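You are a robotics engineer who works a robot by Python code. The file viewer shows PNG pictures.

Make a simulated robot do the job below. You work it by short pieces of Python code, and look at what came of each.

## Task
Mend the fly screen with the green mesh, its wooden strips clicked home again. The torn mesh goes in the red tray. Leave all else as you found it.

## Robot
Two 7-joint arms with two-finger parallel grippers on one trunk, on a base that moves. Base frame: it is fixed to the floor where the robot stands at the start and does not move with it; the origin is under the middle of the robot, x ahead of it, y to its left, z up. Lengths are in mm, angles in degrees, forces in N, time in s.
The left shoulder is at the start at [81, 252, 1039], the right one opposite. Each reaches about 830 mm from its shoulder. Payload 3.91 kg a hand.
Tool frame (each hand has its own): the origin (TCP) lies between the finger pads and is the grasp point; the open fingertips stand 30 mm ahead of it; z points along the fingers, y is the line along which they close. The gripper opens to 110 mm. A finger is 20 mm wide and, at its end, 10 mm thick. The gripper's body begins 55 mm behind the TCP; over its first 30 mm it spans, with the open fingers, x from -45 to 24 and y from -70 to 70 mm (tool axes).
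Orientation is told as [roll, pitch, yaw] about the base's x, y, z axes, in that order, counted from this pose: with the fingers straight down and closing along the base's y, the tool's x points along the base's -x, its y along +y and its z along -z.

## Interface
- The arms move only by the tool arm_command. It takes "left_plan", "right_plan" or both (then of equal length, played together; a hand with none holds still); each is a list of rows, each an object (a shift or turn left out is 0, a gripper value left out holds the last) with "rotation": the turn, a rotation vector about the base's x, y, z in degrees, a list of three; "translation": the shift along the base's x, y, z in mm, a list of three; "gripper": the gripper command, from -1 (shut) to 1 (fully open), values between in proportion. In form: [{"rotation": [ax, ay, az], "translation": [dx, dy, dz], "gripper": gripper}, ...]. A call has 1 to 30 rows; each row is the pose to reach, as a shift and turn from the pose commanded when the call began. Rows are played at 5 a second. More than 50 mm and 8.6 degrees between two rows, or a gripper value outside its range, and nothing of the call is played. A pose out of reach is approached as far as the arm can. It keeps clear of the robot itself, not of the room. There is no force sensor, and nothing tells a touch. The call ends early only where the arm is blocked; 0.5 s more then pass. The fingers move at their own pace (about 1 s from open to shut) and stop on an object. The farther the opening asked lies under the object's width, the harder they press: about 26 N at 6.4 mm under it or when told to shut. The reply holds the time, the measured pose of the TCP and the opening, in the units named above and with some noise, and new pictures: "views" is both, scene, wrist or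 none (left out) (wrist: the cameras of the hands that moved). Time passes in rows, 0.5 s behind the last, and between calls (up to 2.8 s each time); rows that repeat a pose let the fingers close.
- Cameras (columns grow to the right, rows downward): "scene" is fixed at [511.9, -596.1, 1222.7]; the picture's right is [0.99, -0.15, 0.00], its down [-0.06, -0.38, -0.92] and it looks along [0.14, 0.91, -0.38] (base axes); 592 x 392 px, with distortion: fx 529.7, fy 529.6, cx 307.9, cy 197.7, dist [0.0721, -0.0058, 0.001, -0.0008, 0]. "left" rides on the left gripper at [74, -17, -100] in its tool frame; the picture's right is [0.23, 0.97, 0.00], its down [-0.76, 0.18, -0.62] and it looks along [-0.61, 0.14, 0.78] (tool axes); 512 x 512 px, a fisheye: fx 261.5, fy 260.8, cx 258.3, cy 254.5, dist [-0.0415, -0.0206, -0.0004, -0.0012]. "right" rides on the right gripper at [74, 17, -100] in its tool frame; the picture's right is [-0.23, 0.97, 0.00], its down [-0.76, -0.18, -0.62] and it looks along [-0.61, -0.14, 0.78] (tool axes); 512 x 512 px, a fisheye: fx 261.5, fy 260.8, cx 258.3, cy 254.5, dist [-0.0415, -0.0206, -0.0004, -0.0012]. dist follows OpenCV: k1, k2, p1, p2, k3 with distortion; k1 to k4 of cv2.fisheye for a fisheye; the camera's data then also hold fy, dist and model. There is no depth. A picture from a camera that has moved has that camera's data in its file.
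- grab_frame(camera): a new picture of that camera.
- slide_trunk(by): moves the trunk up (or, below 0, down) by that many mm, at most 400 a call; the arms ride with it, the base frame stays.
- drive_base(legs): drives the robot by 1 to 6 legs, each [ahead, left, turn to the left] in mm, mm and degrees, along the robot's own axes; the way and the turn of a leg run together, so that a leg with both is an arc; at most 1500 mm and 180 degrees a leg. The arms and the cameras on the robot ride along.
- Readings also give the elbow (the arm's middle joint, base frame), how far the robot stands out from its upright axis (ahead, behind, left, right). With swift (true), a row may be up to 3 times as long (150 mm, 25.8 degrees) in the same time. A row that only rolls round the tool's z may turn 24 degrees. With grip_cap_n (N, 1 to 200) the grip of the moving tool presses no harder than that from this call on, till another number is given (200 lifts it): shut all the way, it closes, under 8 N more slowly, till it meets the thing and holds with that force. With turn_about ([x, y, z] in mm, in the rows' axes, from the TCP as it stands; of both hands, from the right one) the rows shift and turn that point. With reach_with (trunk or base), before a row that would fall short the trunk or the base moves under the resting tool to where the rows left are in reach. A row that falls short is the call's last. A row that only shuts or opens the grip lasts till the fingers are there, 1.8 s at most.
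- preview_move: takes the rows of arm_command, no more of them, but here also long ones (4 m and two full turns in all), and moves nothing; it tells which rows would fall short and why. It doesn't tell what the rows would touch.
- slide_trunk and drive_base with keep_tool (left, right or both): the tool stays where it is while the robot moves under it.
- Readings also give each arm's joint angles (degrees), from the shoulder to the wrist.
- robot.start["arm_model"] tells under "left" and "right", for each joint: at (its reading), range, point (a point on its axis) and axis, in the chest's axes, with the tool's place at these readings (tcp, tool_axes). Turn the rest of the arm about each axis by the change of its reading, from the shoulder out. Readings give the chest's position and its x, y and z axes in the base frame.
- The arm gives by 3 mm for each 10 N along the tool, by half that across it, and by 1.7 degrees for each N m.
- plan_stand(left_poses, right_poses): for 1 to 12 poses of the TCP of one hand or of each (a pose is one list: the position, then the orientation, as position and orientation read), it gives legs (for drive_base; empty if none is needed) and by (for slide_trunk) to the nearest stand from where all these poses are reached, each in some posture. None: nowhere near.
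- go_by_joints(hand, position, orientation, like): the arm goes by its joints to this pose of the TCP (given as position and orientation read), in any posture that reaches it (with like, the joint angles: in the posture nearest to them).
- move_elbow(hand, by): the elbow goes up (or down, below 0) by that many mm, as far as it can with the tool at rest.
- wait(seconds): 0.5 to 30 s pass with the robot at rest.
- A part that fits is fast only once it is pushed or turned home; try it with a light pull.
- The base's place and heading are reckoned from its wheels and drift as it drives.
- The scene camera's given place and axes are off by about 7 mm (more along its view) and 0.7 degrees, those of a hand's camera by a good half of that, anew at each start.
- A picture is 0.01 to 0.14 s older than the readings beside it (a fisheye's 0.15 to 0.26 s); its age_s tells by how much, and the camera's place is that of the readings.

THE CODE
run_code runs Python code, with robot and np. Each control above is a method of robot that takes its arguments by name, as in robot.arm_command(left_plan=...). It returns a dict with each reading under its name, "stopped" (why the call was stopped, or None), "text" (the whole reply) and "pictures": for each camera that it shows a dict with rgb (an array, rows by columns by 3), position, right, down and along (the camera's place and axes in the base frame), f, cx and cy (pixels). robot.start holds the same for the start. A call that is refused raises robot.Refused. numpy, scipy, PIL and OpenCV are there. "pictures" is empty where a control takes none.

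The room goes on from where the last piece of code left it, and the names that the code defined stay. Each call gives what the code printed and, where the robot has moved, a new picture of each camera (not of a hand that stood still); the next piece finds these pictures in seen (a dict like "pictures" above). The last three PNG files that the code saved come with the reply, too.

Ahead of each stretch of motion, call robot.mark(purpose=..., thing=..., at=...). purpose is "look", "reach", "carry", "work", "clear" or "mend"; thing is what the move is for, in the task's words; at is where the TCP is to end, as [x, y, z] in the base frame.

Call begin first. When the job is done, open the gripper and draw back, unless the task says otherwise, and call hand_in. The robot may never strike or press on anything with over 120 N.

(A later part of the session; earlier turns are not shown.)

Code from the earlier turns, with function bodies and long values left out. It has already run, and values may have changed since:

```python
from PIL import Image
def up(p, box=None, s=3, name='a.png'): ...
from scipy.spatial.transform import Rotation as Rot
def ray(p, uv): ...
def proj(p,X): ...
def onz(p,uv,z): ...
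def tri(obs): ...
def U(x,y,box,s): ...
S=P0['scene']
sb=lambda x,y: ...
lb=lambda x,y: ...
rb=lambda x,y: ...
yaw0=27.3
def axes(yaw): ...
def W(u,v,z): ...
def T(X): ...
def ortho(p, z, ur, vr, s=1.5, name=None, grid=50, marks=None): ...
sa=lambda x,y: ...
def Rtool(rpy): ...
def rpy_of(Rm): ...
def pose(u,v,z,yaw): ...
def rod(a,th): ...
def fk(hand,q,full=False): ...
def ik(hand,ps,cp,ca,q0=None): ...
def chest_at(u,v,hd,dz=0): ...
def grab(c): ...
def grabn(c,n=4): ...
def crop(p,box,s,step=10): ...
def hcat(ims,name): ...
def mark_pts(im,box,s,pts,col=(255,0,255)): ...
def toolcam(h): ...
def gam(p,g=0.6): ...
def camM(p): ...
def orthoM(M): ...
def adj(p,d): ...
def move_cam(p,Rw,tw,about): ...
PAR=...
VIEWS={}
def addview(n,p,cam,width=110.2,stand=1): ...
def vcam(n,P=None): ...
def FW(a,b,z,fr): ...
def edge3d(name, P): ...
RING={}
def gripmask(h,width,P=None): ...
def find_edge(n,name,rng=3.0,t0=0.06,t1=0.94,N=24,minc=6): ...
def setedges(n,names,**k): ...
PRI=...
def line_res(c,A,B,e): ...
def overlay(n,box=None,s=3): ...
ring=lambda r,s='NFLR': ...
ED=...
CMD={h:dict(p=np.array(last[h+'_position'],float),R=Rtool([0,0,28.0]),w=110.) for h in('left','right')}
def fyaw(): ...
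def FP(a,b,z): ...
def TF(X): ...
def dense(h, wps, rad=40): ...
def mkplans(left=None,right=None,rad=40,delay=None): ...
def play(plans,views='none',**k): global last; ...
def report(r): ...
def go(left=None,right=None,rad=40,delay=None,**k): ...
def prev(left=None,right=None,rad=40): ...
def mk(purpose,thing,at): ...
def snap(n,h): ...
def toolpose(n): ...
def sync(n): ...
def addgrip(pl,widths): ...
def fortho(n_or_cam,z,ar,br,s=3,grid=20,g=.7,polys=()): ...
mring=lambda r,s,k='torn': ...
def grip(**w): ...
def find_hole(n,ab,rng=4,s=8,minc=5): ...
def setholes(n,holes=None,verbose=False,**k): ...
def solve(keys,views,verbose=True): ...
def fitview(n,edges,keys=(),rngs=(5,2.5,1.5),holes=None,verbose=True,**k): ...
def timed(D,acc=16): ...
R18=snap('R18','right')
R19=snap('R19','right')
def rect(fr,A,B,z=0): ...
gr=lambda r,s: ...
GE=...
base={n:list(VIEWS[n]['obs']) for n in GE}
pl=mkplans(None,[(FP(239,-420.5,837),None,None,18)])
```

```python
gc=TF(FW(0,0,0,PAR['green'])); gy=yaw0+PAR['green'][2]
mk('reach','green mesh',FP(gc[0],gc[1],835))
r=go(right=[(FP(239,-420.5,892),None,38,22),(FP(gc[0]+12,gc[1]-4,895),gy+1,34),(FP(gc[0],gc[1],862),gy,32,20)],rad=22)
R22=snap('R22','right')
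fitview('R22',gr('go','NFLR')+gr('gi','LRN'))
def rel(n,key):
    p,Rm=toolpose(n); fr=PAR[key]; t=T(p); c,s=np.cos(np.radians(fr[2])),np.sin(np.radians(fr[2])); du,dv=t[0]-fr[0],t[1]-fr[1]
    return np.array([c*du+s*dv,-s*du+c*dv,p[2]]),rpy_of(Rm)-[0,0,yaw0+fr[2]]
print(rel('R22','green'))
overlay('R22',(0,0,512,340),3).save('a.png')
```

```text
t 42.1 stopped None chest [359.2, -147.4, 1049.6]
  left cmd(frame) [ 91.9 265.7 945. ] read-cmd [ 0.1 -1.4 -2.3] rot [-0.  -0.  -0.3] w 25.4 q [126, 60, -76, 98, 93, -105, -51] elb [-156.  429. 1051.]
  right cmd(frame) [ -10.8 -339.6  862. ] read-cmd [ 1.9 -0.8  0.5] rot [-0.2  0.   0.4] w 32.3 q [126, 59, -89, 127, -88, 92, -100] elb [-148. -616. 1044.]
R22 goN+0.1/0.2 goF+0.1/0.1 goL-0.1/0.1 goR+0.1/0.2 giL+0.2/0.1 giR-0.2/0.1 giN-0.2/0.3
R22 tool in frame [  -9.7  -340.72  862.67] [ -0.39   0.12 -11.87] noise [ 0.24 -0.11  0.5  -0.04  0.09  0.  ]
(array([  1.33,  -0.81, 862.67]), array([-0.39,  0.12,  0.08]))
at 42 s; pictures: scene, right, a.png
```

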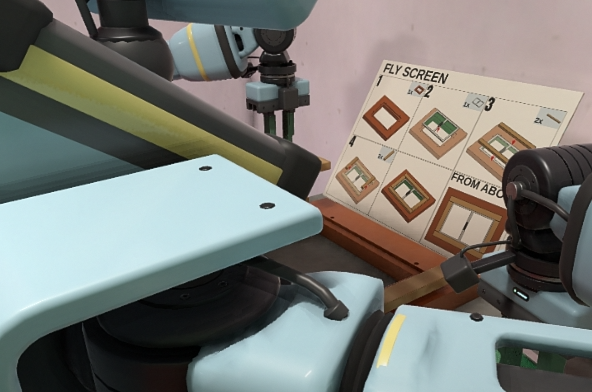

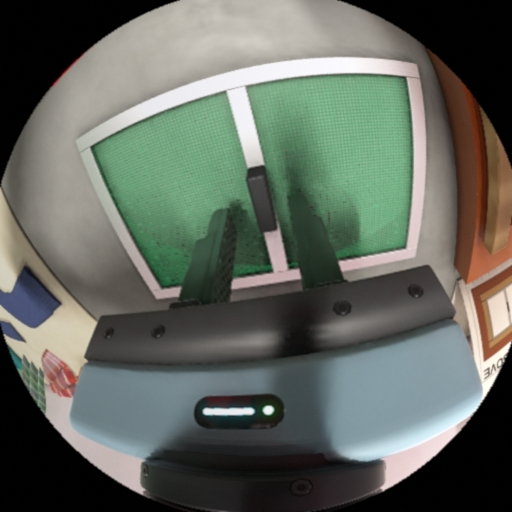

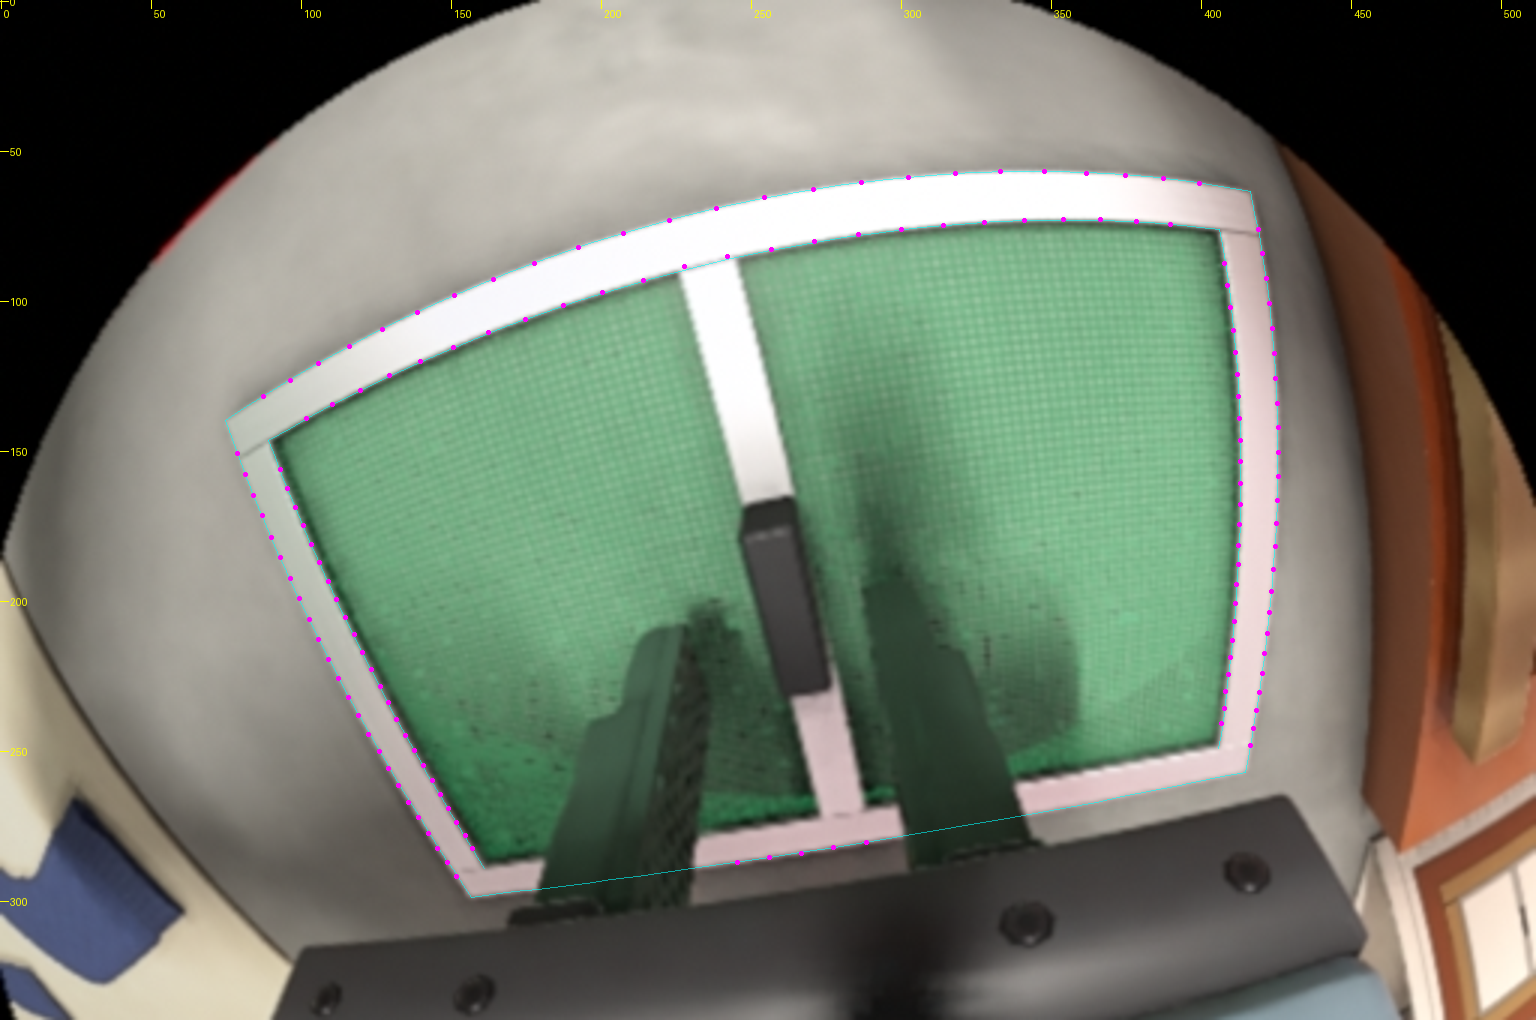

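```python
sync('R22')
pl=mkplans(None,[(FP(gc[0],gc[1],834.8),gy,26,16)])
r=play(addgrip(pl,{'right':0}))
R23=snap('R23','right')
fitview('R23',gr('go','NLR')+gr('gi','LRN'))
print(rel('R23','green'))
print('torn in hand was',rel('R18','torn'))
```

```text
t 43.7 stopped None chest [359.2, -147.4, 1049.6]
  left cmd(frame) [ 91.9 265.7 945. ] read-cmd [ 0.1 -1.4 -2.3] rot [-0.  -0.  -0.3] w 25.4 q [126, 60, -76, 98, 93, -105, -51] elb [-156.  429. 1051.]
  right cmd(frame) [ -10.8 -339.6  834.8] read-cmd [0.6 0.4 0.1] rot [0.1 0.  0.1] w 11.2 q [122, 58, -91, 127, -92, 89, -99] elb [-149. -616. 1030.]
R23 goN+0.1/0.2 goL-0.2/0.1 goR+0.2/0.2 giL+0.3/0.1 giR-0.1/0.1 giN-0.1/0.3
R23 tool in frame [ -10.42 -339.38  834.75] [  0.02  -0.06 -11.95] noise [-0.57  0.09 -0.62 -0.03  0.06 -0.11]
(array([  0.34,   0.34, 834.75]), array([ 0.02, -0.06, -0.  ]))
torn in hand was (array([  0.12,  -0.03, 860.27]), array([-0.11,  0.27, -0.21]))
at 44 s; pictures: scene, right
```

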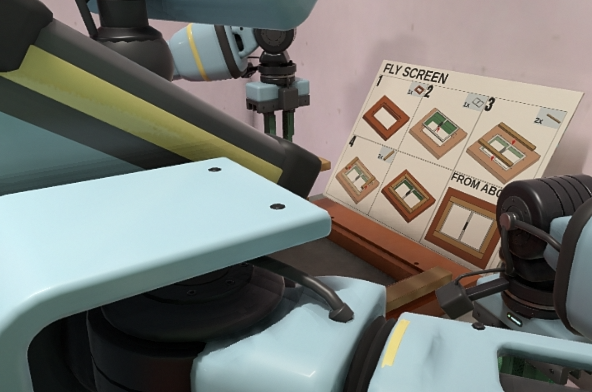

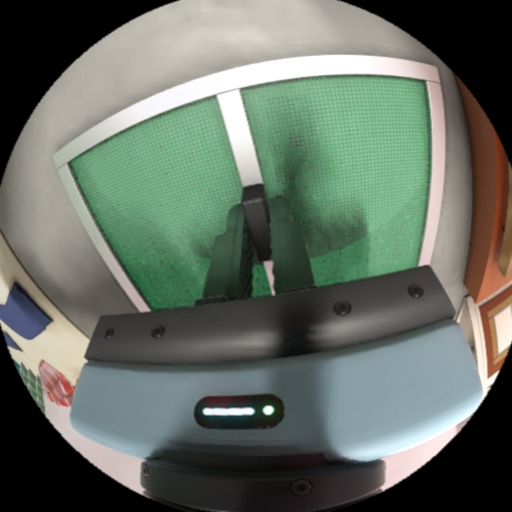

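```python
mk('carry','green mesh',FP(0,0,860))
r=go(right=[(FP(gc[0],gc[1],922),None,None,24),(FP(0,0,922),fyaw(),None,42),(FP(0,0,870),None,None,16)],rad=20)
R24=snap('R24','right')
hcat([crop(gam(R19,.7),(0,0,512,400),2,50).resize((900,703)),crop(gam(R24,.7),(0,0,512,400),2,50).resize((900,703))],'a.png')
```

```text
t 47.7 stopped None chest [359.7, -148.1, 1050.4]
  left cmd(frame) [ 91.9 265.7 945. ] read-cmd [ 0.1 -1.3 -2.3] rot [-0.  -0.  -0.3] w 25.4 q [124, 60, -75, 98, 93, -105, -51] elb [-158.  429. 1050.]
  right cmd(frame) [ -0.   0. 870.] read-cmd [-0.1 -1.6 -0.4] rot [ 0.  0. -0.] w 11.2 q [127, -1, -91, 91, -86, 89, -88] elb [ -15. -309. 1064.]
at 48 s; pictures: scene, right, a.png
```

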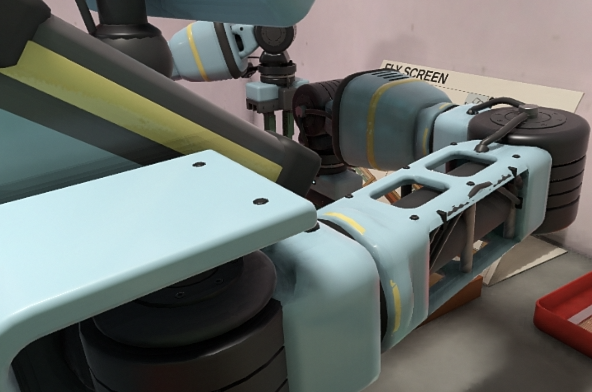

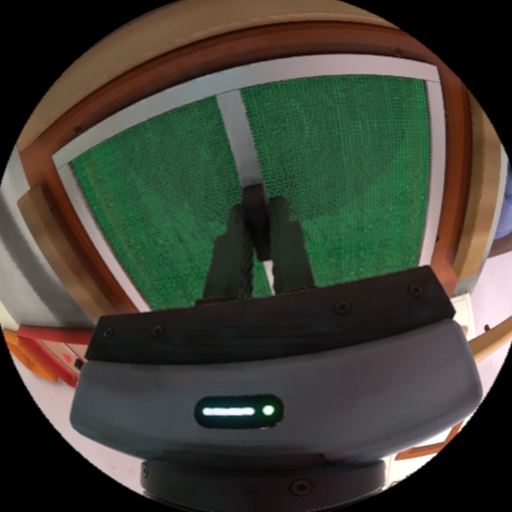

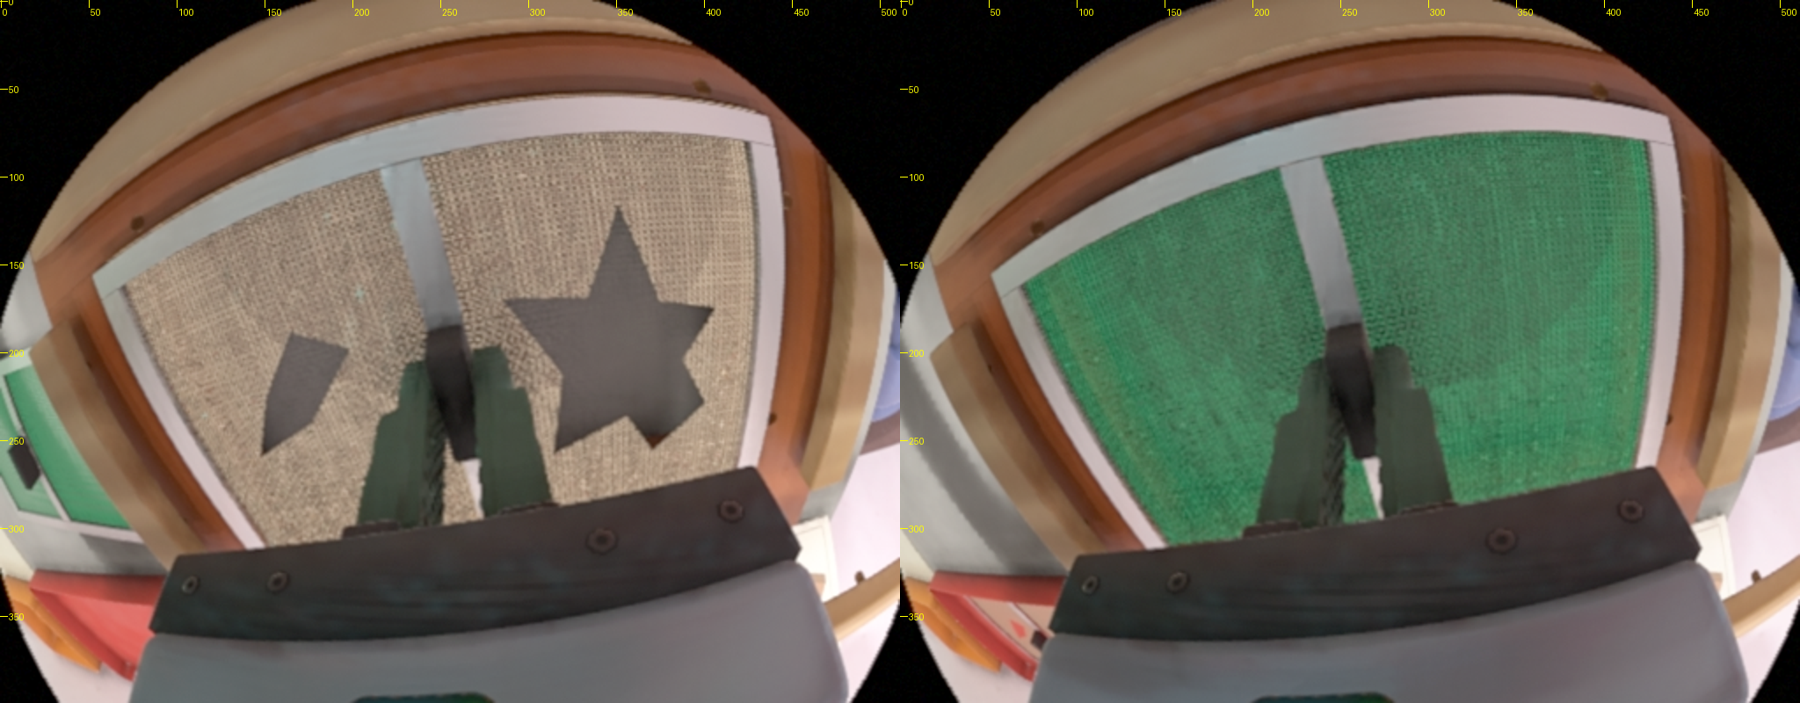

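```python
def fpose(a,b,dy=0):
    t=T(FP(a,b,0)); return np.array([t[0],t[1],PAR['frame'][2]+dy])
PAR['pSL']=fpose(2,164.3); PAR['pSR']=fpose(1.5,-163.7); PAR['pLN']=fpose(-121.2,0.3); PAR['pz']=np.array([853.8,78.5])
RING['ps']=lambda P:(P['pz'][1],13,P['pz'][0]); RING['pl']=lambda P:(13,145,P['pz'][0])
PRI['pz']=(np.array([853.8,78.5]),[.7,.7])
for k in('pSL','pSR','pLN'): PRI[k]=(PAR[k].copy(),[2,2,.5])
PE=mring('ps','LR','pSL')+mring('ps','LRN','pSR')+mring('pl','F','pLN')
ED['R17']=mring('mi','LRN')+mring('mo','NFLR')+PE+mring('ps','NF','pSL')+mring('ps','F','pSR')+mring('pl','NR','pLN')
ED['R15']=mring('mi','LRN')+mring('mo','NFLR')+PE+mring('ps','F','pSL')+mring('pl','NR','pLN')
ED['R18']=mring('mi','LRN')+mring('mo','NLR')+PE
for rg in(3,2,1.5):
    for n in('R15','R17','R18'): setedges(n,ED[n],rng=rg,minc=3)
    solve(['pSL','pSR','pLN','pz'],['R15','R17','R18'],rg==1.5)
for k in('pSL','pSR','pLN'): print(k,TF(FW(0,0,0,PAR[k])),PAR[k][2]-PAR['frame'][2])
for n in('R19','R24'):
    PAR['n_'+n][:]=0
    fitview(n,PE+ring('ft','R'),rngs=(4,2.5,1.5),holes=[(-92,100),(-92,-100)])
overlay('R24',(0,0,512,340),3).save('a.png'); overlay('R17',(0,0,512,340),3).save('b.png')
```

```text
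R15 miL-0.2/0.1 miR-0.1/0.1 miN-0.3/0.3 moN+0.2/0.1 moF-0.1/0.1 moL-0.3/0.1 moR+0.1/0.1 psL+0.5/0.1 psR-0.3/0.6 psL+0.9/0.5 psR-0.4/0.3 psN+0.0/0.3 plF+0.4/0.7 plN-0.6/0.7 h(-50, -132)[-0.   0.1] h(-50, 132)[0.1 0.1] h(50, -132)[0.3 0.1] h(50, 132)[ 0. -0.] h(-92, -100)[ 0.  -0.3] h(-92, 100)[ 0.1 -0.1]
R17 miL+0.1/0.1 miR+0.2/0.1 miN+0.2/0.6 moN+0.3/0.2 moF+0.1/0.1 moL-0.1/0.1 moR+0.4/0.0 psL+0.6/0.2 psR-0.4/0.2 psL+0.2/0.4 psR-0.6/0.2 psN-0.2/0.3 plF+0.1/1.0 psF+0.0/0.1 psF-0.0/0.3 plN+0.7/1.1 plR+0.0/0.0 h(-50, -132)[0.1 0.1] h(-50, 132)[-0.1 -0.2] h(50, -132)[0.2 0.2] h(50, 132)[-0.3  0.3] h(-92, -100)[-0.1 -0.3] h(-92, 100)[-0.4  0. ] h(92, -100)[0.  0.2] h(92, 100)[-0.1  0.3]
R18 miL+0.3/0.1 miR+0.3/0.5 miN+0.0/0.2 moN+0.5/0.1 moL+0.1/0.1 moR+0.6/0.0 psL+0.1/0.1 psR-1.0/0.3 psL+0.7/0.7 psR-0.4/0.4 psN+0.2/0.3 plF-0.1/1.1 h(-50, -132)[-0.3  0.2] h(-50, 132)[-0.3  0.3] h(50, -132)[0.  0.4] h(50, 132)[-0.5  0.7] h(-92, -100)[-0.3  0.4]
pSL [137.5   -6.35   0.71] +- [0.42 0.38 0.2 ]
pSR [ 140.81 -336.03    0.58] +- [0.24 0.46 0.2 ]
pLN [  17.52 -173.47   -0.32] +- [0.14 0.44 0.08]
pz [853.02  78.09] +- [0.33 0.24]
pSL [  1.77 165.57   0.  ] 0.09471701005139221
pSR [   1.53 -164.12    0.  ] -0.0383269436662218
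pLN [-120.     -0.24    0.  ] -0.9401918534066147
R19 psL+0.3/0.2 psR-0.6/0.5 psL+0.9/0.6 psR-0.4/0.3 psN-0.3/0.4 plF+0.0/1.1 h(-92, 100)[-0.  -0.6] h(-92, -100)[0.2 0.1]
R19 tool in frame [ -0.97  -1.07 868.2 ] [-0.24  0.23  0.15] noise [-1.76 -1.13 -0.88  0.02  0.01  0.33]
R24 psL+0.3/0.2 psR-0.5/0.7 psL+0.8/0.6 psR-0.3/0.3 psN-0.2/0.2 plF-0.2/0.9 ftR+0.5/0.8 h(-92, 100)[-0.1 -0.1] h(-92, -100)[-0.1 -1.4]
R24 tool in frame [ -2.38  -0.6  869.41] [0.07 0.   0.06] noise [-1.68 -0.95  0.23  0.06  0.14  0.33]
at 48 s; pictures: a.png, b.png
```

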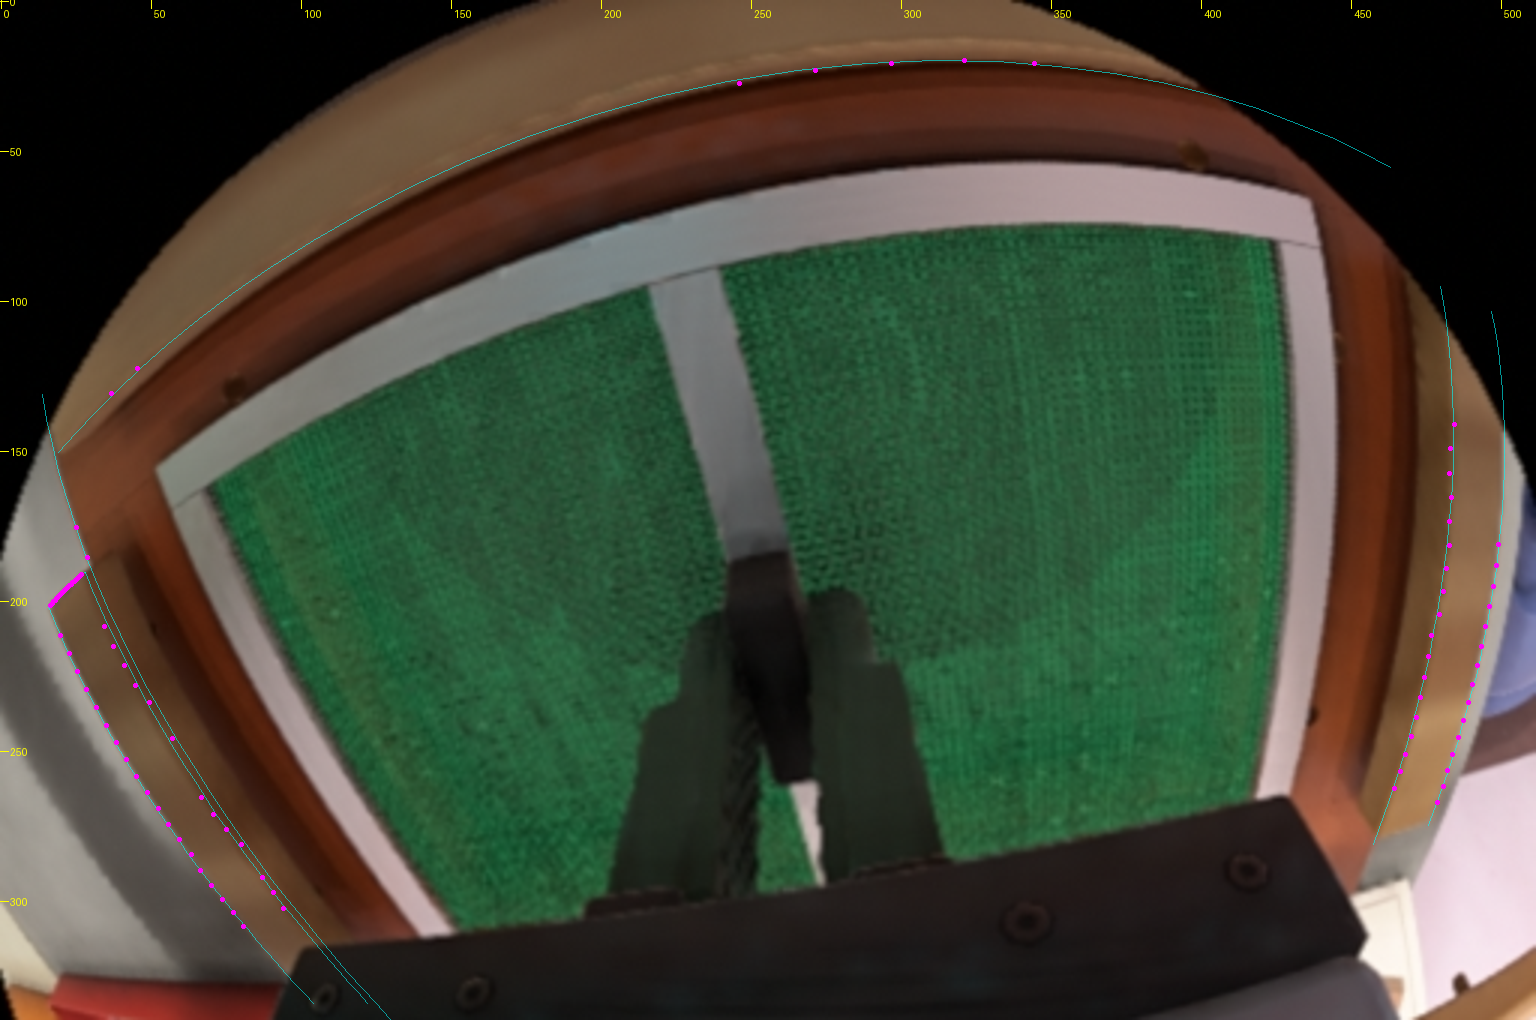

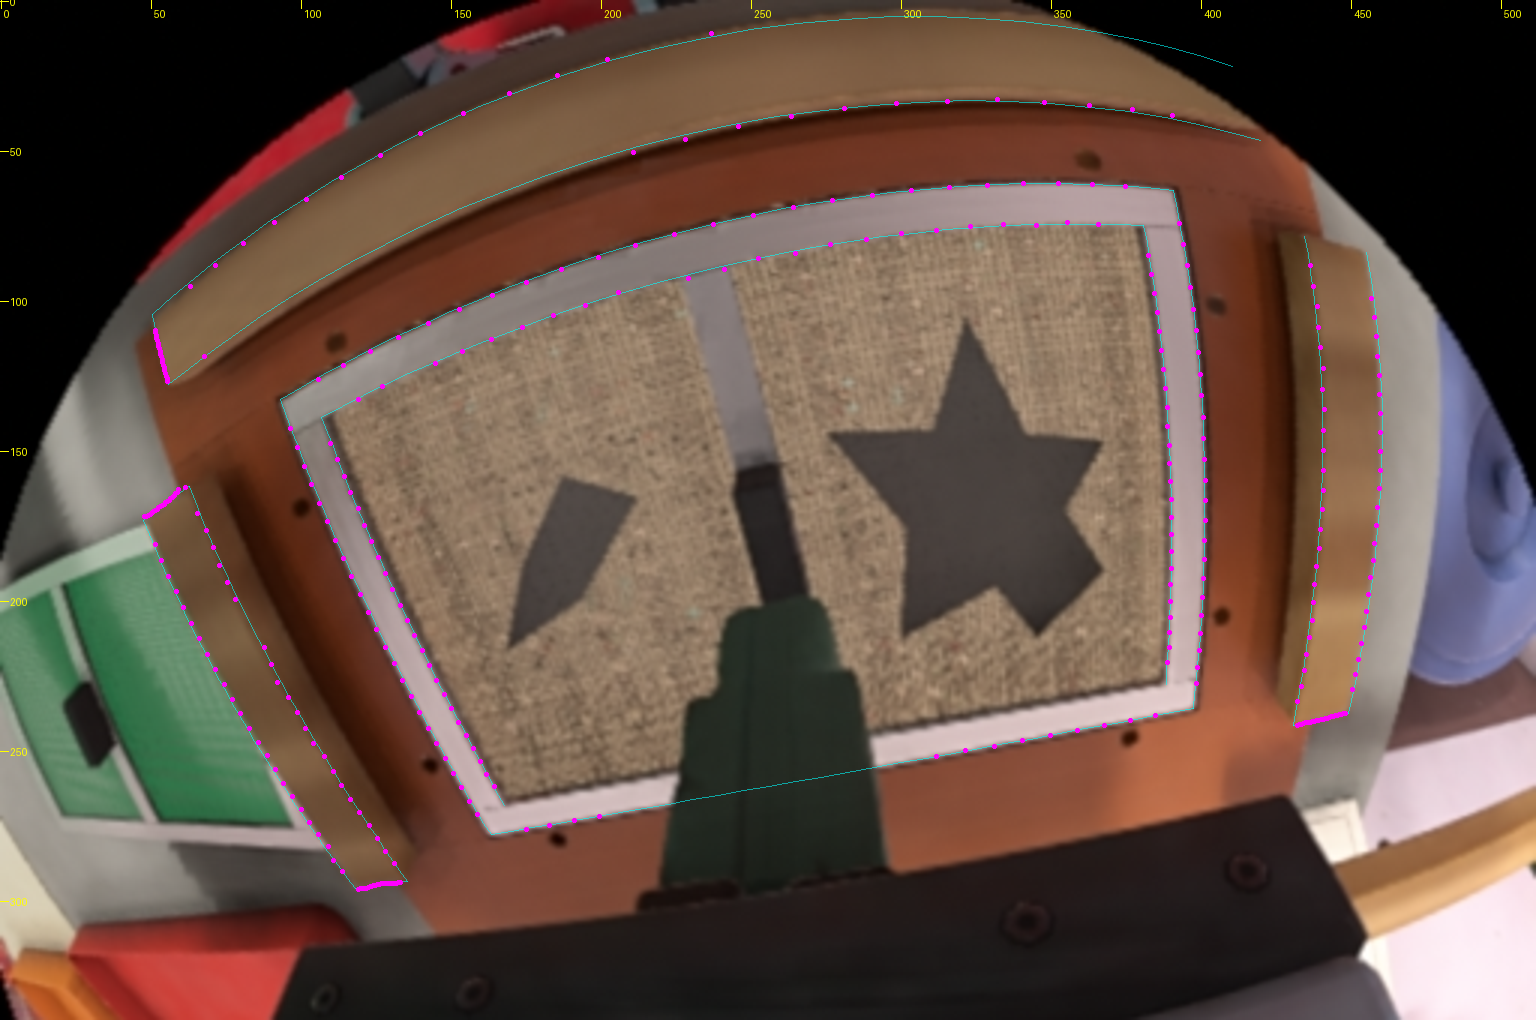

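```python
RING['plb']=lambda P:(13,145,P['pz'][0]-14.2)
PAR['pLN']=fpose(-121.2,0.3)
PE=mring('ps','L','pSL')+mring('ps','RN','pSR')+mring('plb','F','pLN')
ED['R17']=mring('mi','LRN')+mring('mo','NFLR')+PE+mring('ps','NF','pSL')+mring('ps','F','pSR')+mring('pl','NR','pLN')
ED['R15']=mring('mi','LRN')+mring('mo','NFLR')+PE+mring('ps','F','pSL')+mring('pl','NR','pLN')
ED['R18']=mring('mi','LRN')+mring('mo','NLR')+PE
for rg in(3,2,1.5):
    for n in('R15','R17','R18'): setedges(n,ED[n],rng=rg,minc=3)
    solve(['pSL','pSR','pLN','pz'],['R15','R17','R18'],rg==1.5)
for k in('pSL','pSR','pLN'): print(k,TF(FW(0,0,0,PAR[k])),PAR[k][2]-PAR['frame'][2])
print(rel('R18','frame'),rel('R18','torn'))
for n in('R19','R24'):
    fitview(n,PE,rngs=(4,2.5,1.5),holes=[(-92,100)])
# the mesh in the hand, in the frame's axes
PAR['gh']=fpose(-2.5,-0.8); PAR['gz0']=PAR['gz'].copy(); PAR['gz']=np.array([837.7])
obs=list(VIEWS['R24']['obs'])
VIEWS['gR24']=dict(VIEWS['R24'],obs=[],pts=[]); PAR['n_gR24']=PAR['n_R24'].copy()
for rg in(3,1.5):
    setedges('gR24',mring('go','NLR','gh')+mring('gi','NLR','gh'),rng=rg); VIEWS['R24']['obs']=obs+VIEWS['gR24']['obs']
    solve(['gh','gz'],['R24'],rg==1.5); PAR['n_gR24']=PAR['n_R24'].copy()
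print('green mesh in frame axes',TF(FW(0,0,0,PAR['gh'])),PAR['gh'][2]-PAR['frame'][2],rel('R24','frame'))
```

```text
R15 miL-0.1/0.1 miR-0.1/0.1 miN-0.3/0.3 moN+0.2/0.1 moF-0.1/0.1 moL-0.3/0.1 moR+0.2/0.1 psL+0.1/0.1 psR+0.0/0.3 psN+0.0/0.3 plbF+0.0/0.1 plR+0.0/0.1 h(-50, -132)[-0.   0.1] h(-50, 132)[0.1 0.1] h(50, -132)[0.4 0.1] h(50, 132)[0.1 0. ] h(-92, -100)[ 0.1 -0.3] h(-92, 100)[ 0.1 -0.2]
R17 miL+0.1/0.1 miR+0.2/0.1 miN+0.1/0.6 moN+0.3/0.2 moF+0.1/0.1 moL-0.1/0.0 moR+0.4/0.0 psL+0.1/0.1 psR-0.1/0.2 psN-0.1/0.3 plbF-0.1/0.1 psN-0.1/0.1 psF+0.1/0.1 psF-0.2/0.3 plN+1.0/0.2 plR+0.0/0.1 h(-50, -132)[0.1 0.1] h(-50, 132)[-0.1 -0.2] h(50, -132)[0.2 0.2] h(50, 132)[-0.3  0.4] h(-92, -100)[-0.  -0.2] h(-92, 100)[-0.5  0.1] h(92, -100)[-0.   0.2] h(92, 100)[-0.1  0.4]
R18 miL+0.3/0.1 miR+0.3/0.4 miN+0.1/0.2 moN+0.6/0.1 moL+0.1/0.1 moR+0.6/0.1 psL-0.2/0.1 psR-0.1/0.3 psN+0.2/0.3 plbF-0.3/0.1 h(-50, -132)[-0.4  0.1] h(-50, 132)[-0.3  0.2] h(50, -132)[0.  0.3] h(50, 132)[-0.5  0.7] h(-92, -100)[-0.4  0.4]
pSL [136.75  -7.7    0.76] +- [0.24 0.47 0.24]
pSR [ 140.72 -334.68    0.52] +- [0.23 0.56 0.24]
pLN [  16.07 -173.06    0.75] +- [0.12 0.46 0.07]
pz [853.56  78.05] +- [0.38 0.22]
pSL [  1.   164.23   0.  ] 0.1474552089674026
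pSR [   1.45 -162.77    0.  ] -0.09766572979406696
pLN [-121.45    0.18    0.  ] 0.12920950923437424
(array([  0.05,   0.  , 860.14]), array([-0.23,  0.27, -0.23])) (array([  0.16,   0.21, 860.14]), array([-0.23,  0.27, -0.25]))
R19 psL+0.2/0.1 psR+0.0/0.3 psN+0.1/0.3 plbF-0.2/0.1 h(-92, 100)[-0.2 -3.1]
R19 tool in frame [  0.22  -2.12 868.24] [-0.1   0.1  -0.19] noise [-0.33 -1.07 -0.96  0.21 -0.04 -0.01]
R24 psL+0.2/0.1 psR-0.0/0.4 psN+0.1/0.2 plbF-0.1/0.1 h(-92, 100)[-0.2 -1.8]
R24 tool in frame [ -1.64  -1.19 869.37] [ 0.13 -0.18 -0.17] noise [-0.83 -0.84 -0.03  0.2   0.    0.1 ]
R24 psL+0.2/0.1 psR-0.0/0.4 psN+0.1/0.2 plbF-0.1/0.1 goN-0.2/0.1 goL-0.3/0.1 goR+0.2/0.2 giN+0.2/0.3 giL+0.4/0.2 giR-0.2/0.1 h(-92, 100)[-0.2 -1.8]
gh [ 135.61 -173.21    0.63] +- [0.14 0.22 0.09]
gz [837.9] +- [0.18]
green mesh in frame axes [-1.92 -1.26  0.  ] 0.01594225283047679 (array([ -1.65,  -1.14, 869.36]), array([ 0.12, -0.19, -0.17]))
at 48 s; pictures: none, as the robot has not moved
```

```python
sync('R24'); p0=TF(CMD['right']['p']); tx,ty=p0[0]+1.9,p0[1]+1.15
Rg=rpy_of(CMD['right']['R'])
r=go(right=[(FP(tx,ty,867.5),None,None,3),(FP(tx,ty,859),None,None,3)],rad=1)
R25=snap('R25','right')
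def fit_green(n,guess=(0,0),z=829.):
    fitview(n,PE,rngs=(4,2.5,1.5),holes=[],verbose=False)
    PAR['gh']=fpose(*guess); PAR['gz']=np.array([z]); obs=list(VIEWS[n]['obs'])
    VIEWS['g'+n]=dict(VIEWS[n],obs=[],pts=[]); PAR['n_g'+n]=PAR['n_'+n].copy()
    for rg in(4,2.5,1.5):
        setedges('g'+n,mring('go','NLR','gh')+mring('gi','NLR','gh'),rng=rg); VIEWS[n]['obs']=obs+VIEWS['g'+n]['obs']
        solve(['gh','gz'],[n],rg==1.5); PAR['n_g'+n]=PAR['n_'+n].copy()
    print('green mesh in frame axes',TF(FW(0,0,PAR['gz'][0],PAR['gh'])),PAR['gh'][2]-PAR['frame'][2],'tool',rel(n,'frame'))
fit_green('R25',z=830.)
hcat([crop(gam(R18,.7),(0,0,512,400),2,50).resize((900,703)),crop(gam(R25,.7),(0,0,512,400),2,50).resize((900,703))],'a.png')
```

```text
t 48.9 stopped None chest [359.5, -148.6, 1050.5]
  left cmd(frame) [ 91.9 265.7 945. ] read-cmd [ 0.  -1.8 -2. ] rot [-0.  -0.  -0.3] w 25.4 q [124, 60, -75, 98, 93, -105, -51] elb [-158.  429. 1050.]
  right cmd(frame) [  0.2   0.  859. ] read-cmd [0.1 0.4 4.2] rot [ 0.3  0.5 -0. ] w 11.2 q [127, -1, -91, 91, -87, 88, -88] elb [ -13. -310. 1060.]
R25 tool in frame [  0.57   0.58 863.34] [ 0.77 -0.12 -0.4 ] noise [-0.91 -1.37  0.6   0.04  0.02  0.04]
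R25 psL+0.2/0.1 psR+0.1/0.4 psN+0.1/0.1 plbF+0.0/0.1 goN+0.0/0.2 goL-0.6/0.1 goR+0.0/0.1 giN+0.0/0.3 giL+0.5/0.1 giR-0.0/0.1 h(-50, -132)[-0.   0.1] h(-50, 132)[-0.8  0.9] h(50, -132)[0.5 0.3] h(50, 132)[-0.3  0.1] h(-92, -100)[-0.1 -0.2] h(-92, 100)[ 0.  -0.7]
gh [ 137.91 -168.63    0.53] +- [0.1  0.15 0.07]
gz [831.61] +- [0.15]
green mesh in frame axes [  0.43   3.3  831.61] -0.08235862576166719 tool (array([  0.57,   0.61, 863.34]), array([ 0.76, -0.12, -0.4 ]))
at 49 s; pictures: scene, right, a.png
```

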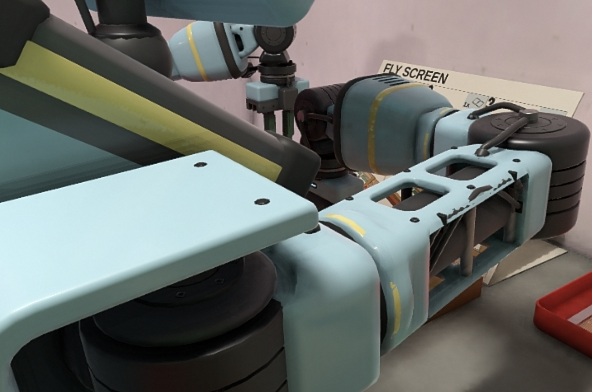

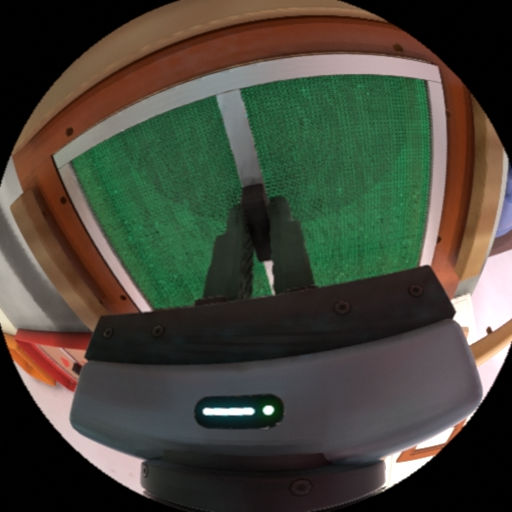

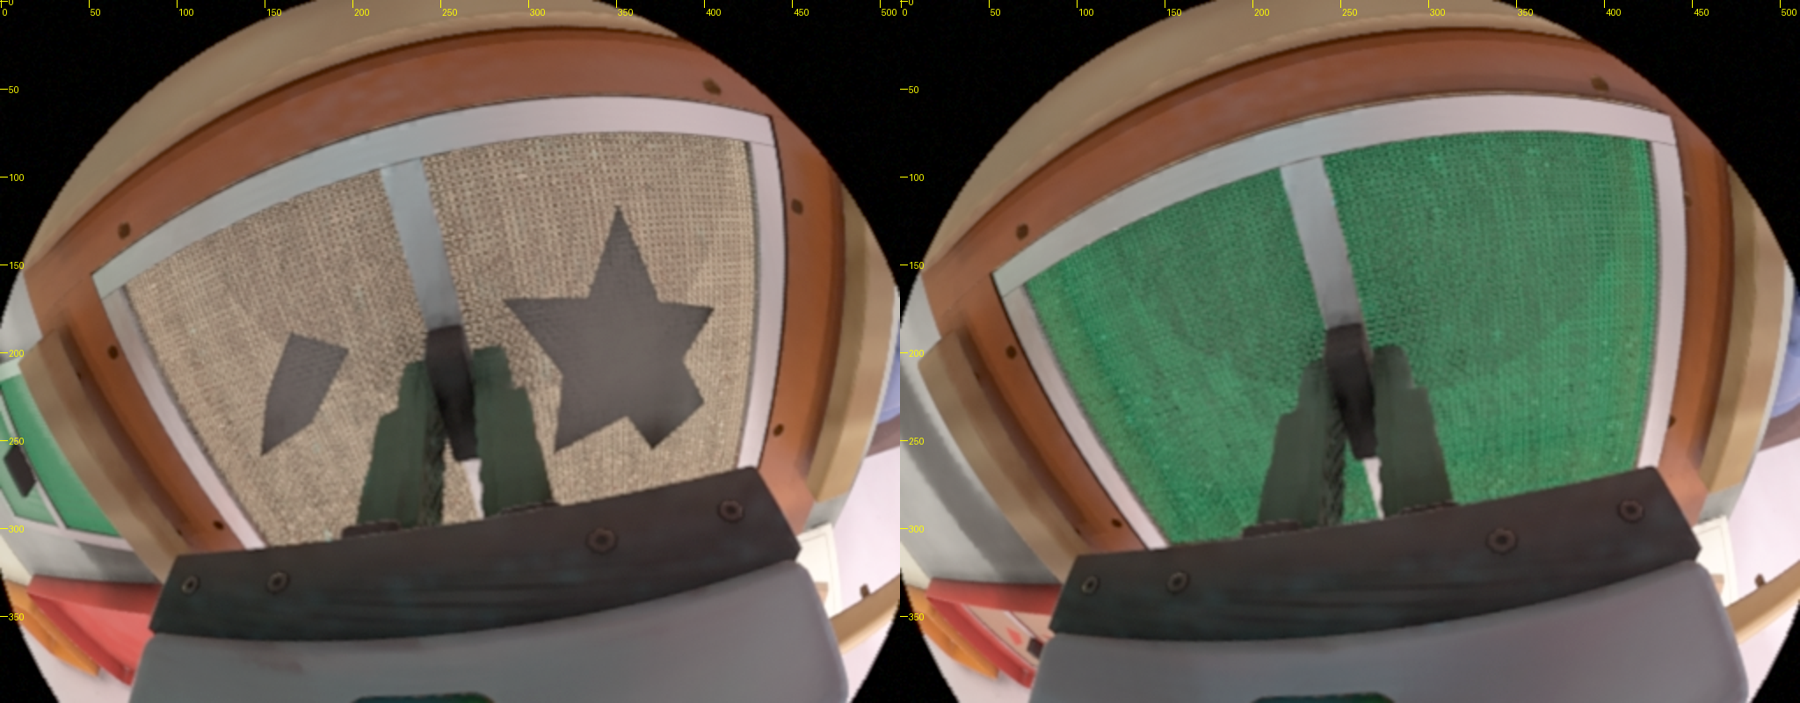

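```python
_edge3d=edge3d
def edge3d(name,P):
    if len(name)>2 and len(P[name[2]])==6:
        ring_,side,key=name; q=P[key]; A,B,dz=DIM6[ring_](P)
        e={'N':((-A,-B),(-A,B)),'F':((A,-B),(A,B)),'L':((-A,B),(A,B)),'R':((-A,-B),(A,-B))}[side]
        Rm=Rot.from_euler('xyz',q[3:],degrees=True).as_matrix()
        return [FW(*(q[:3]+Rm@np.array([x,y,dz])),P['frame']) for x,y in e]
    return _edge3d(name,P)
DIM6={'go':lambda P:(P['mdim'][0],P['mdim'][1],0),'gi':lambda P:(P['mdim'][0]-P['mdim'][2],P['mdim'][1]-P['mdim'][2],0),'gb':lambda P:(P['mdim'][0]-P['mdim'][2],P['mdim'][3],0),
      's':lambda P:(78.3,13,0),'l':lambda P:(13,145,0)}
def fit6(n,key,edges,guess,pri=(5,5,5,2,2,2),rngs=(4,2.5,1.5),**k):
    PAR[key]=np.array(guess,float); PRI[key]=(PAR[key].copy(),list(pri)); obs=[o for o in VIEWS[n]['obs'] if not(len(o[0])>2 and o[0][2] in(key,'gh'))]
    VIEWS['g'+n]=dict(VIEWS[n],obs=[],pts=[])
    for i,rg in enumerate(rngs):
        PAR['n_g'+n]=PAR['n_'+n].copy(); setedges('g'+n,[(a,b,key) for a,b in edges],rng=rg,minc=3,**k); VIEWS[n]['obs']=obs+VIEWS['g'+n]['obs']
        solve([key],[n],i==len(rngs)-1)
    print(n,'tool',rel(n,'frame'))
ME=ring('go','NLR')+ring('gi','NLR')+ring('gb','LR')
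VIEWS['R25']['pts']=[x for x in VIEWS['R25']['pts'] if x[0] not in((-50,132),)]
fit6('R25','g6',ME,[0.4,1,831.5,1,0,0])
VIEWS['R18']['obs']=[o for o in VIEWS['R18']['obs'] if o[0][2]!='torn']
fit6('R18','t6',ME,[0,0,829,0,0,0])
R25b=grabn('right',8); VIEWS['R25']['p']['rgb']=R25b['rgb']
hcat([fortho('R25',829.6,(-110,70),(100,145),8,g=.55),fortho('R18',829.6,(-110,70),(100,145),8,g=.55),fortho('R25',829.6,(-110,70),(-145,-100),8,g=.55),fortho('R18',829.6,(-110,70),(-145,-100),8,g=.55)],'a.png')
ims=[fortho(n,829.6,(-105,-65),(-140,140),6,g=.55) for n in('R25','R18')]
o=Image.new('RGB',(ims[0].width,ims[0].height*2)); o.paste(ims[0],(0,0)); o.paste(ims[1],(0,ims[0].height)); o.save('b.png')
```

```text
R25 psL+0.1/0.1 psR+0.1/0.3 psN+0.1/0.1 plbF-0.1/0.1 goN+0.0/0.1 goL-0.2/0.1 goR+0.2/0.1 giN-0.1/0.4 giL+0.3/0.1 giR-0.3/0.1 gbL-0.8/0.6 gbR+0.4/0.3 h(-50, -132)[-0.   0.1] h(50, -132)[0.4 0.3] h(50, 132)[-0.4  0.2] h(-92, -100)[-0.1 -0.2] h(-92, 100)[ 0.  -0.6]
g6 [  0.39   0.83 832.     1.4    0.05  -0.12] +- [0.1  0.19 0.15 0.09 0.19 0.07]
R25 tool (array([  0.51,   0.66, 863.36]), array([ 0.77, -0.12, -0.37]))
R18 psL-0.1/0.1 psR+0.1/0.4 psN+0.3/0.3 plbF-0.0/0.1 goN+0.2/0.1 goL-0.1/0.1 goR+0.1/0.1 giN-0.2/0.4 giL+0.1/0.1 giR-0.1/0.1 gbL-0.0/0.6 gbR+0.1/0.4 h(-50, -132)[-0.1 -0.1] h(-50, 132)[ 0.1 -0.1] h(50, -132)[0.4 0.2] h(50, 132)[-0.1  0.2] h(-92, -100)[-0.1  0. ]
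t6 [  0.27  -0.91 829.18  -0.01  -0.05   0.02] +- [0.1  0.2  0.14 0.09 0.18 0.07]
R18 tool (array([  0.14,  -0.53, 860.21]), array([-0.19,  0.19, -0.26]))
at 49 s; pictures: a.png, b.png
```

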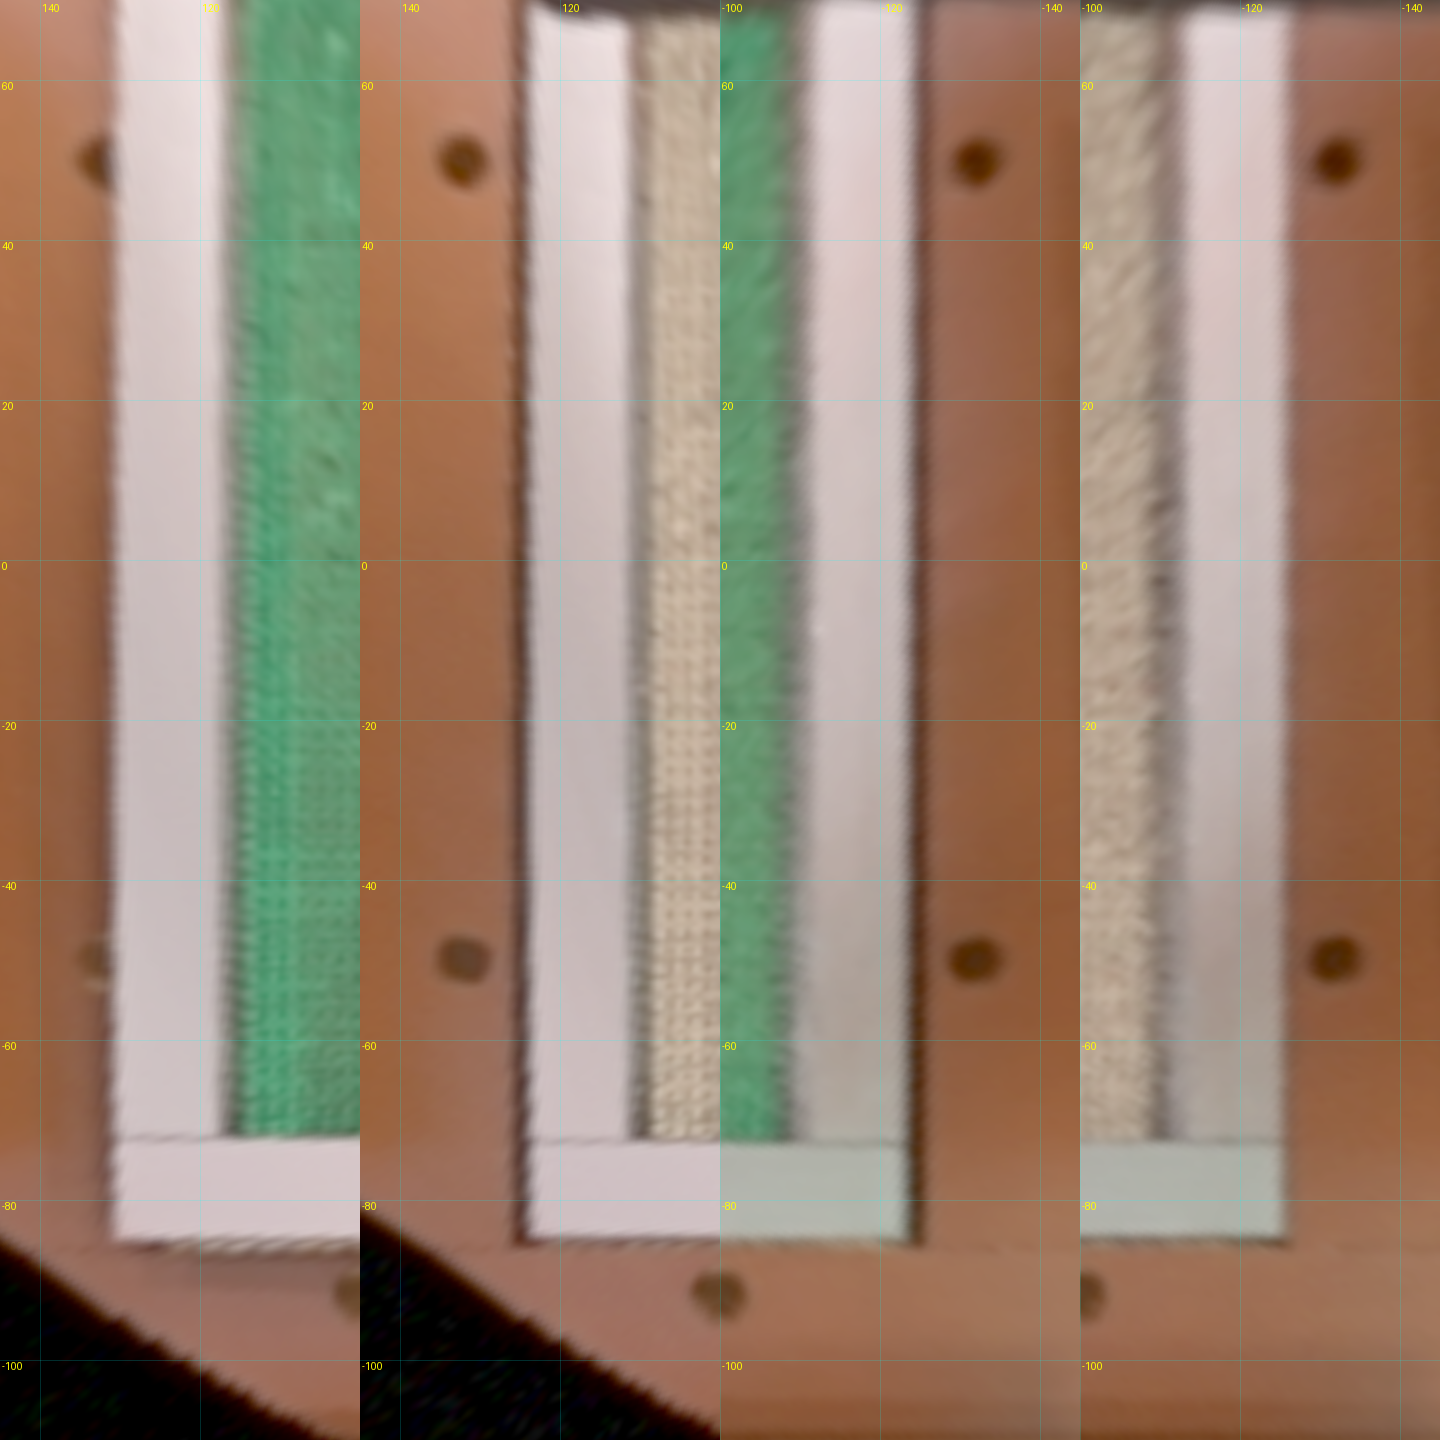

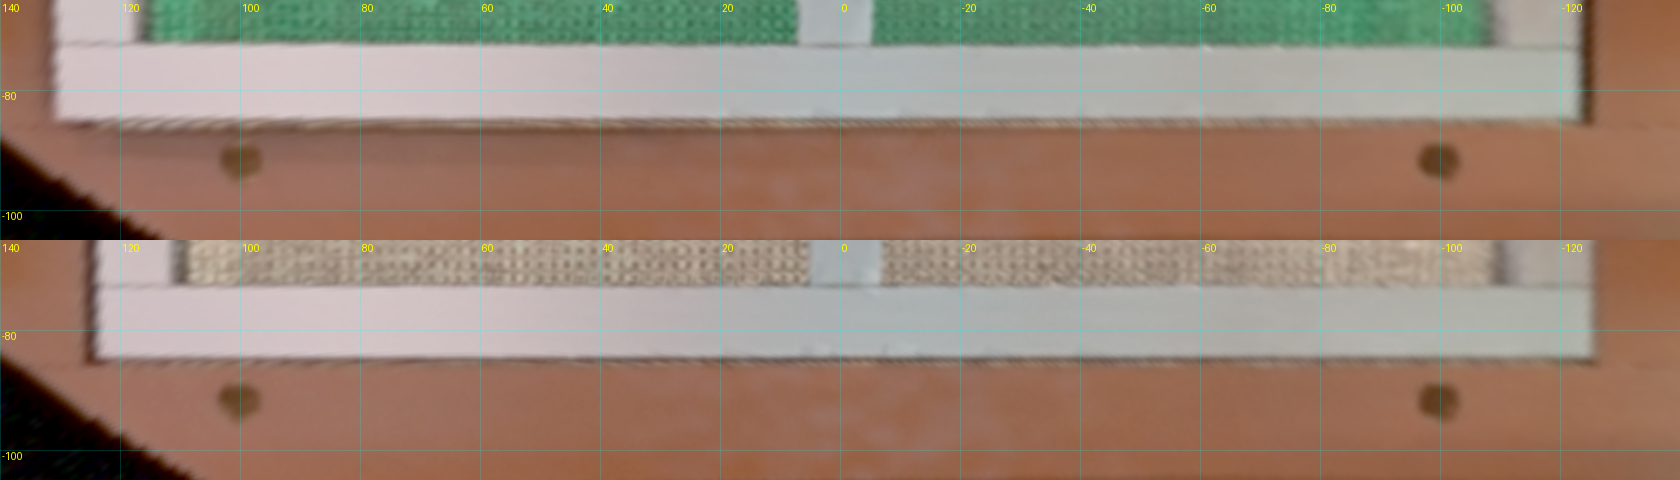

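```python
mk('mend','green mesh',FP(0,-1.5,858))
r=play({'right_plan':[dict(translation=(FP(0,-0.8,861.5)-CMD['right']['p']).tolist()),dict(translation=(FP(-0.1,-1.7,861.5)-CMD['right']['p']).tolist()),dict(translation=(FP(-0.1,-1.5,859.5)-CMD['right']['p']).tolist()),dict(translation=(FP(-0.1,-1.3,858)-CMD['right']['p']).tolist())]})
R26=snap('R26','right')
fitview('R26',PE,rngs=(4,2.5,1.5),holes=[],verbose=False)
fit6('R26','g6',ME,[0,0,829.5,0,0,0])
fortho('R26',829.6,(-110,80),(-150,150),5,g=.55).save('a.png')
```

```text
t 49.8 stopped None chest [359.6, -148.1, 1050.4]
  left cmd(frame) [ 91.9 265.7 945. ] read-cmd [ 0.  -1.6 -2.4] rot [-0.  -0.  -0.3] w 25.4 q [124, 60, -75, 98, 93, -105, -51] elb [-158.  429. 1050.]
  right cmd(frame) [ -0.1  -1.3 858. ] read-cmd [ 0.1 -0.2  3.2] rot [-0.3  0.1  0.1] w 11.2 q [127, -2, -91, 91, -87, 89, -88] elb [ -19. -312. 1057.]
R26 tool in frame [ -0.38  -0.18 862.03] [ 0.04 -0.09 -0.32] noise [-2.59 -0.76  1.92  0.26  0.14 -0.03]
R26 psL+0.0/0.1 psR+0.4/0.4 psN+0.1/0.1 plbF-0.0/0.3 goN-0.1/0.1 goL-0.2/0.1 goR+0.2/0.2 giN+0.2/0.3 giL+0.3/0.2 giR-0.2/0.3 gbL-0.6/0.6 gbR+0.2/0.3 h(-50, -132)[-0.2  0. ] h(50, -132)[0.1 0.1] h(50, 132)[0.  0.2] h(-92, -100)[-0.3 -0.1]
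g6 [ -0.65  -0.55 830.57   0.61   0.03  -0.03] +- [0.12 0.22 0.15 0.09 0.19 0.08]
R26 tool (array([ -0.38,  -0.18, 862.03]), array([ 0.04, -0.09, -0.32]))
at 50 s; pictures: scene, right, a.png
```

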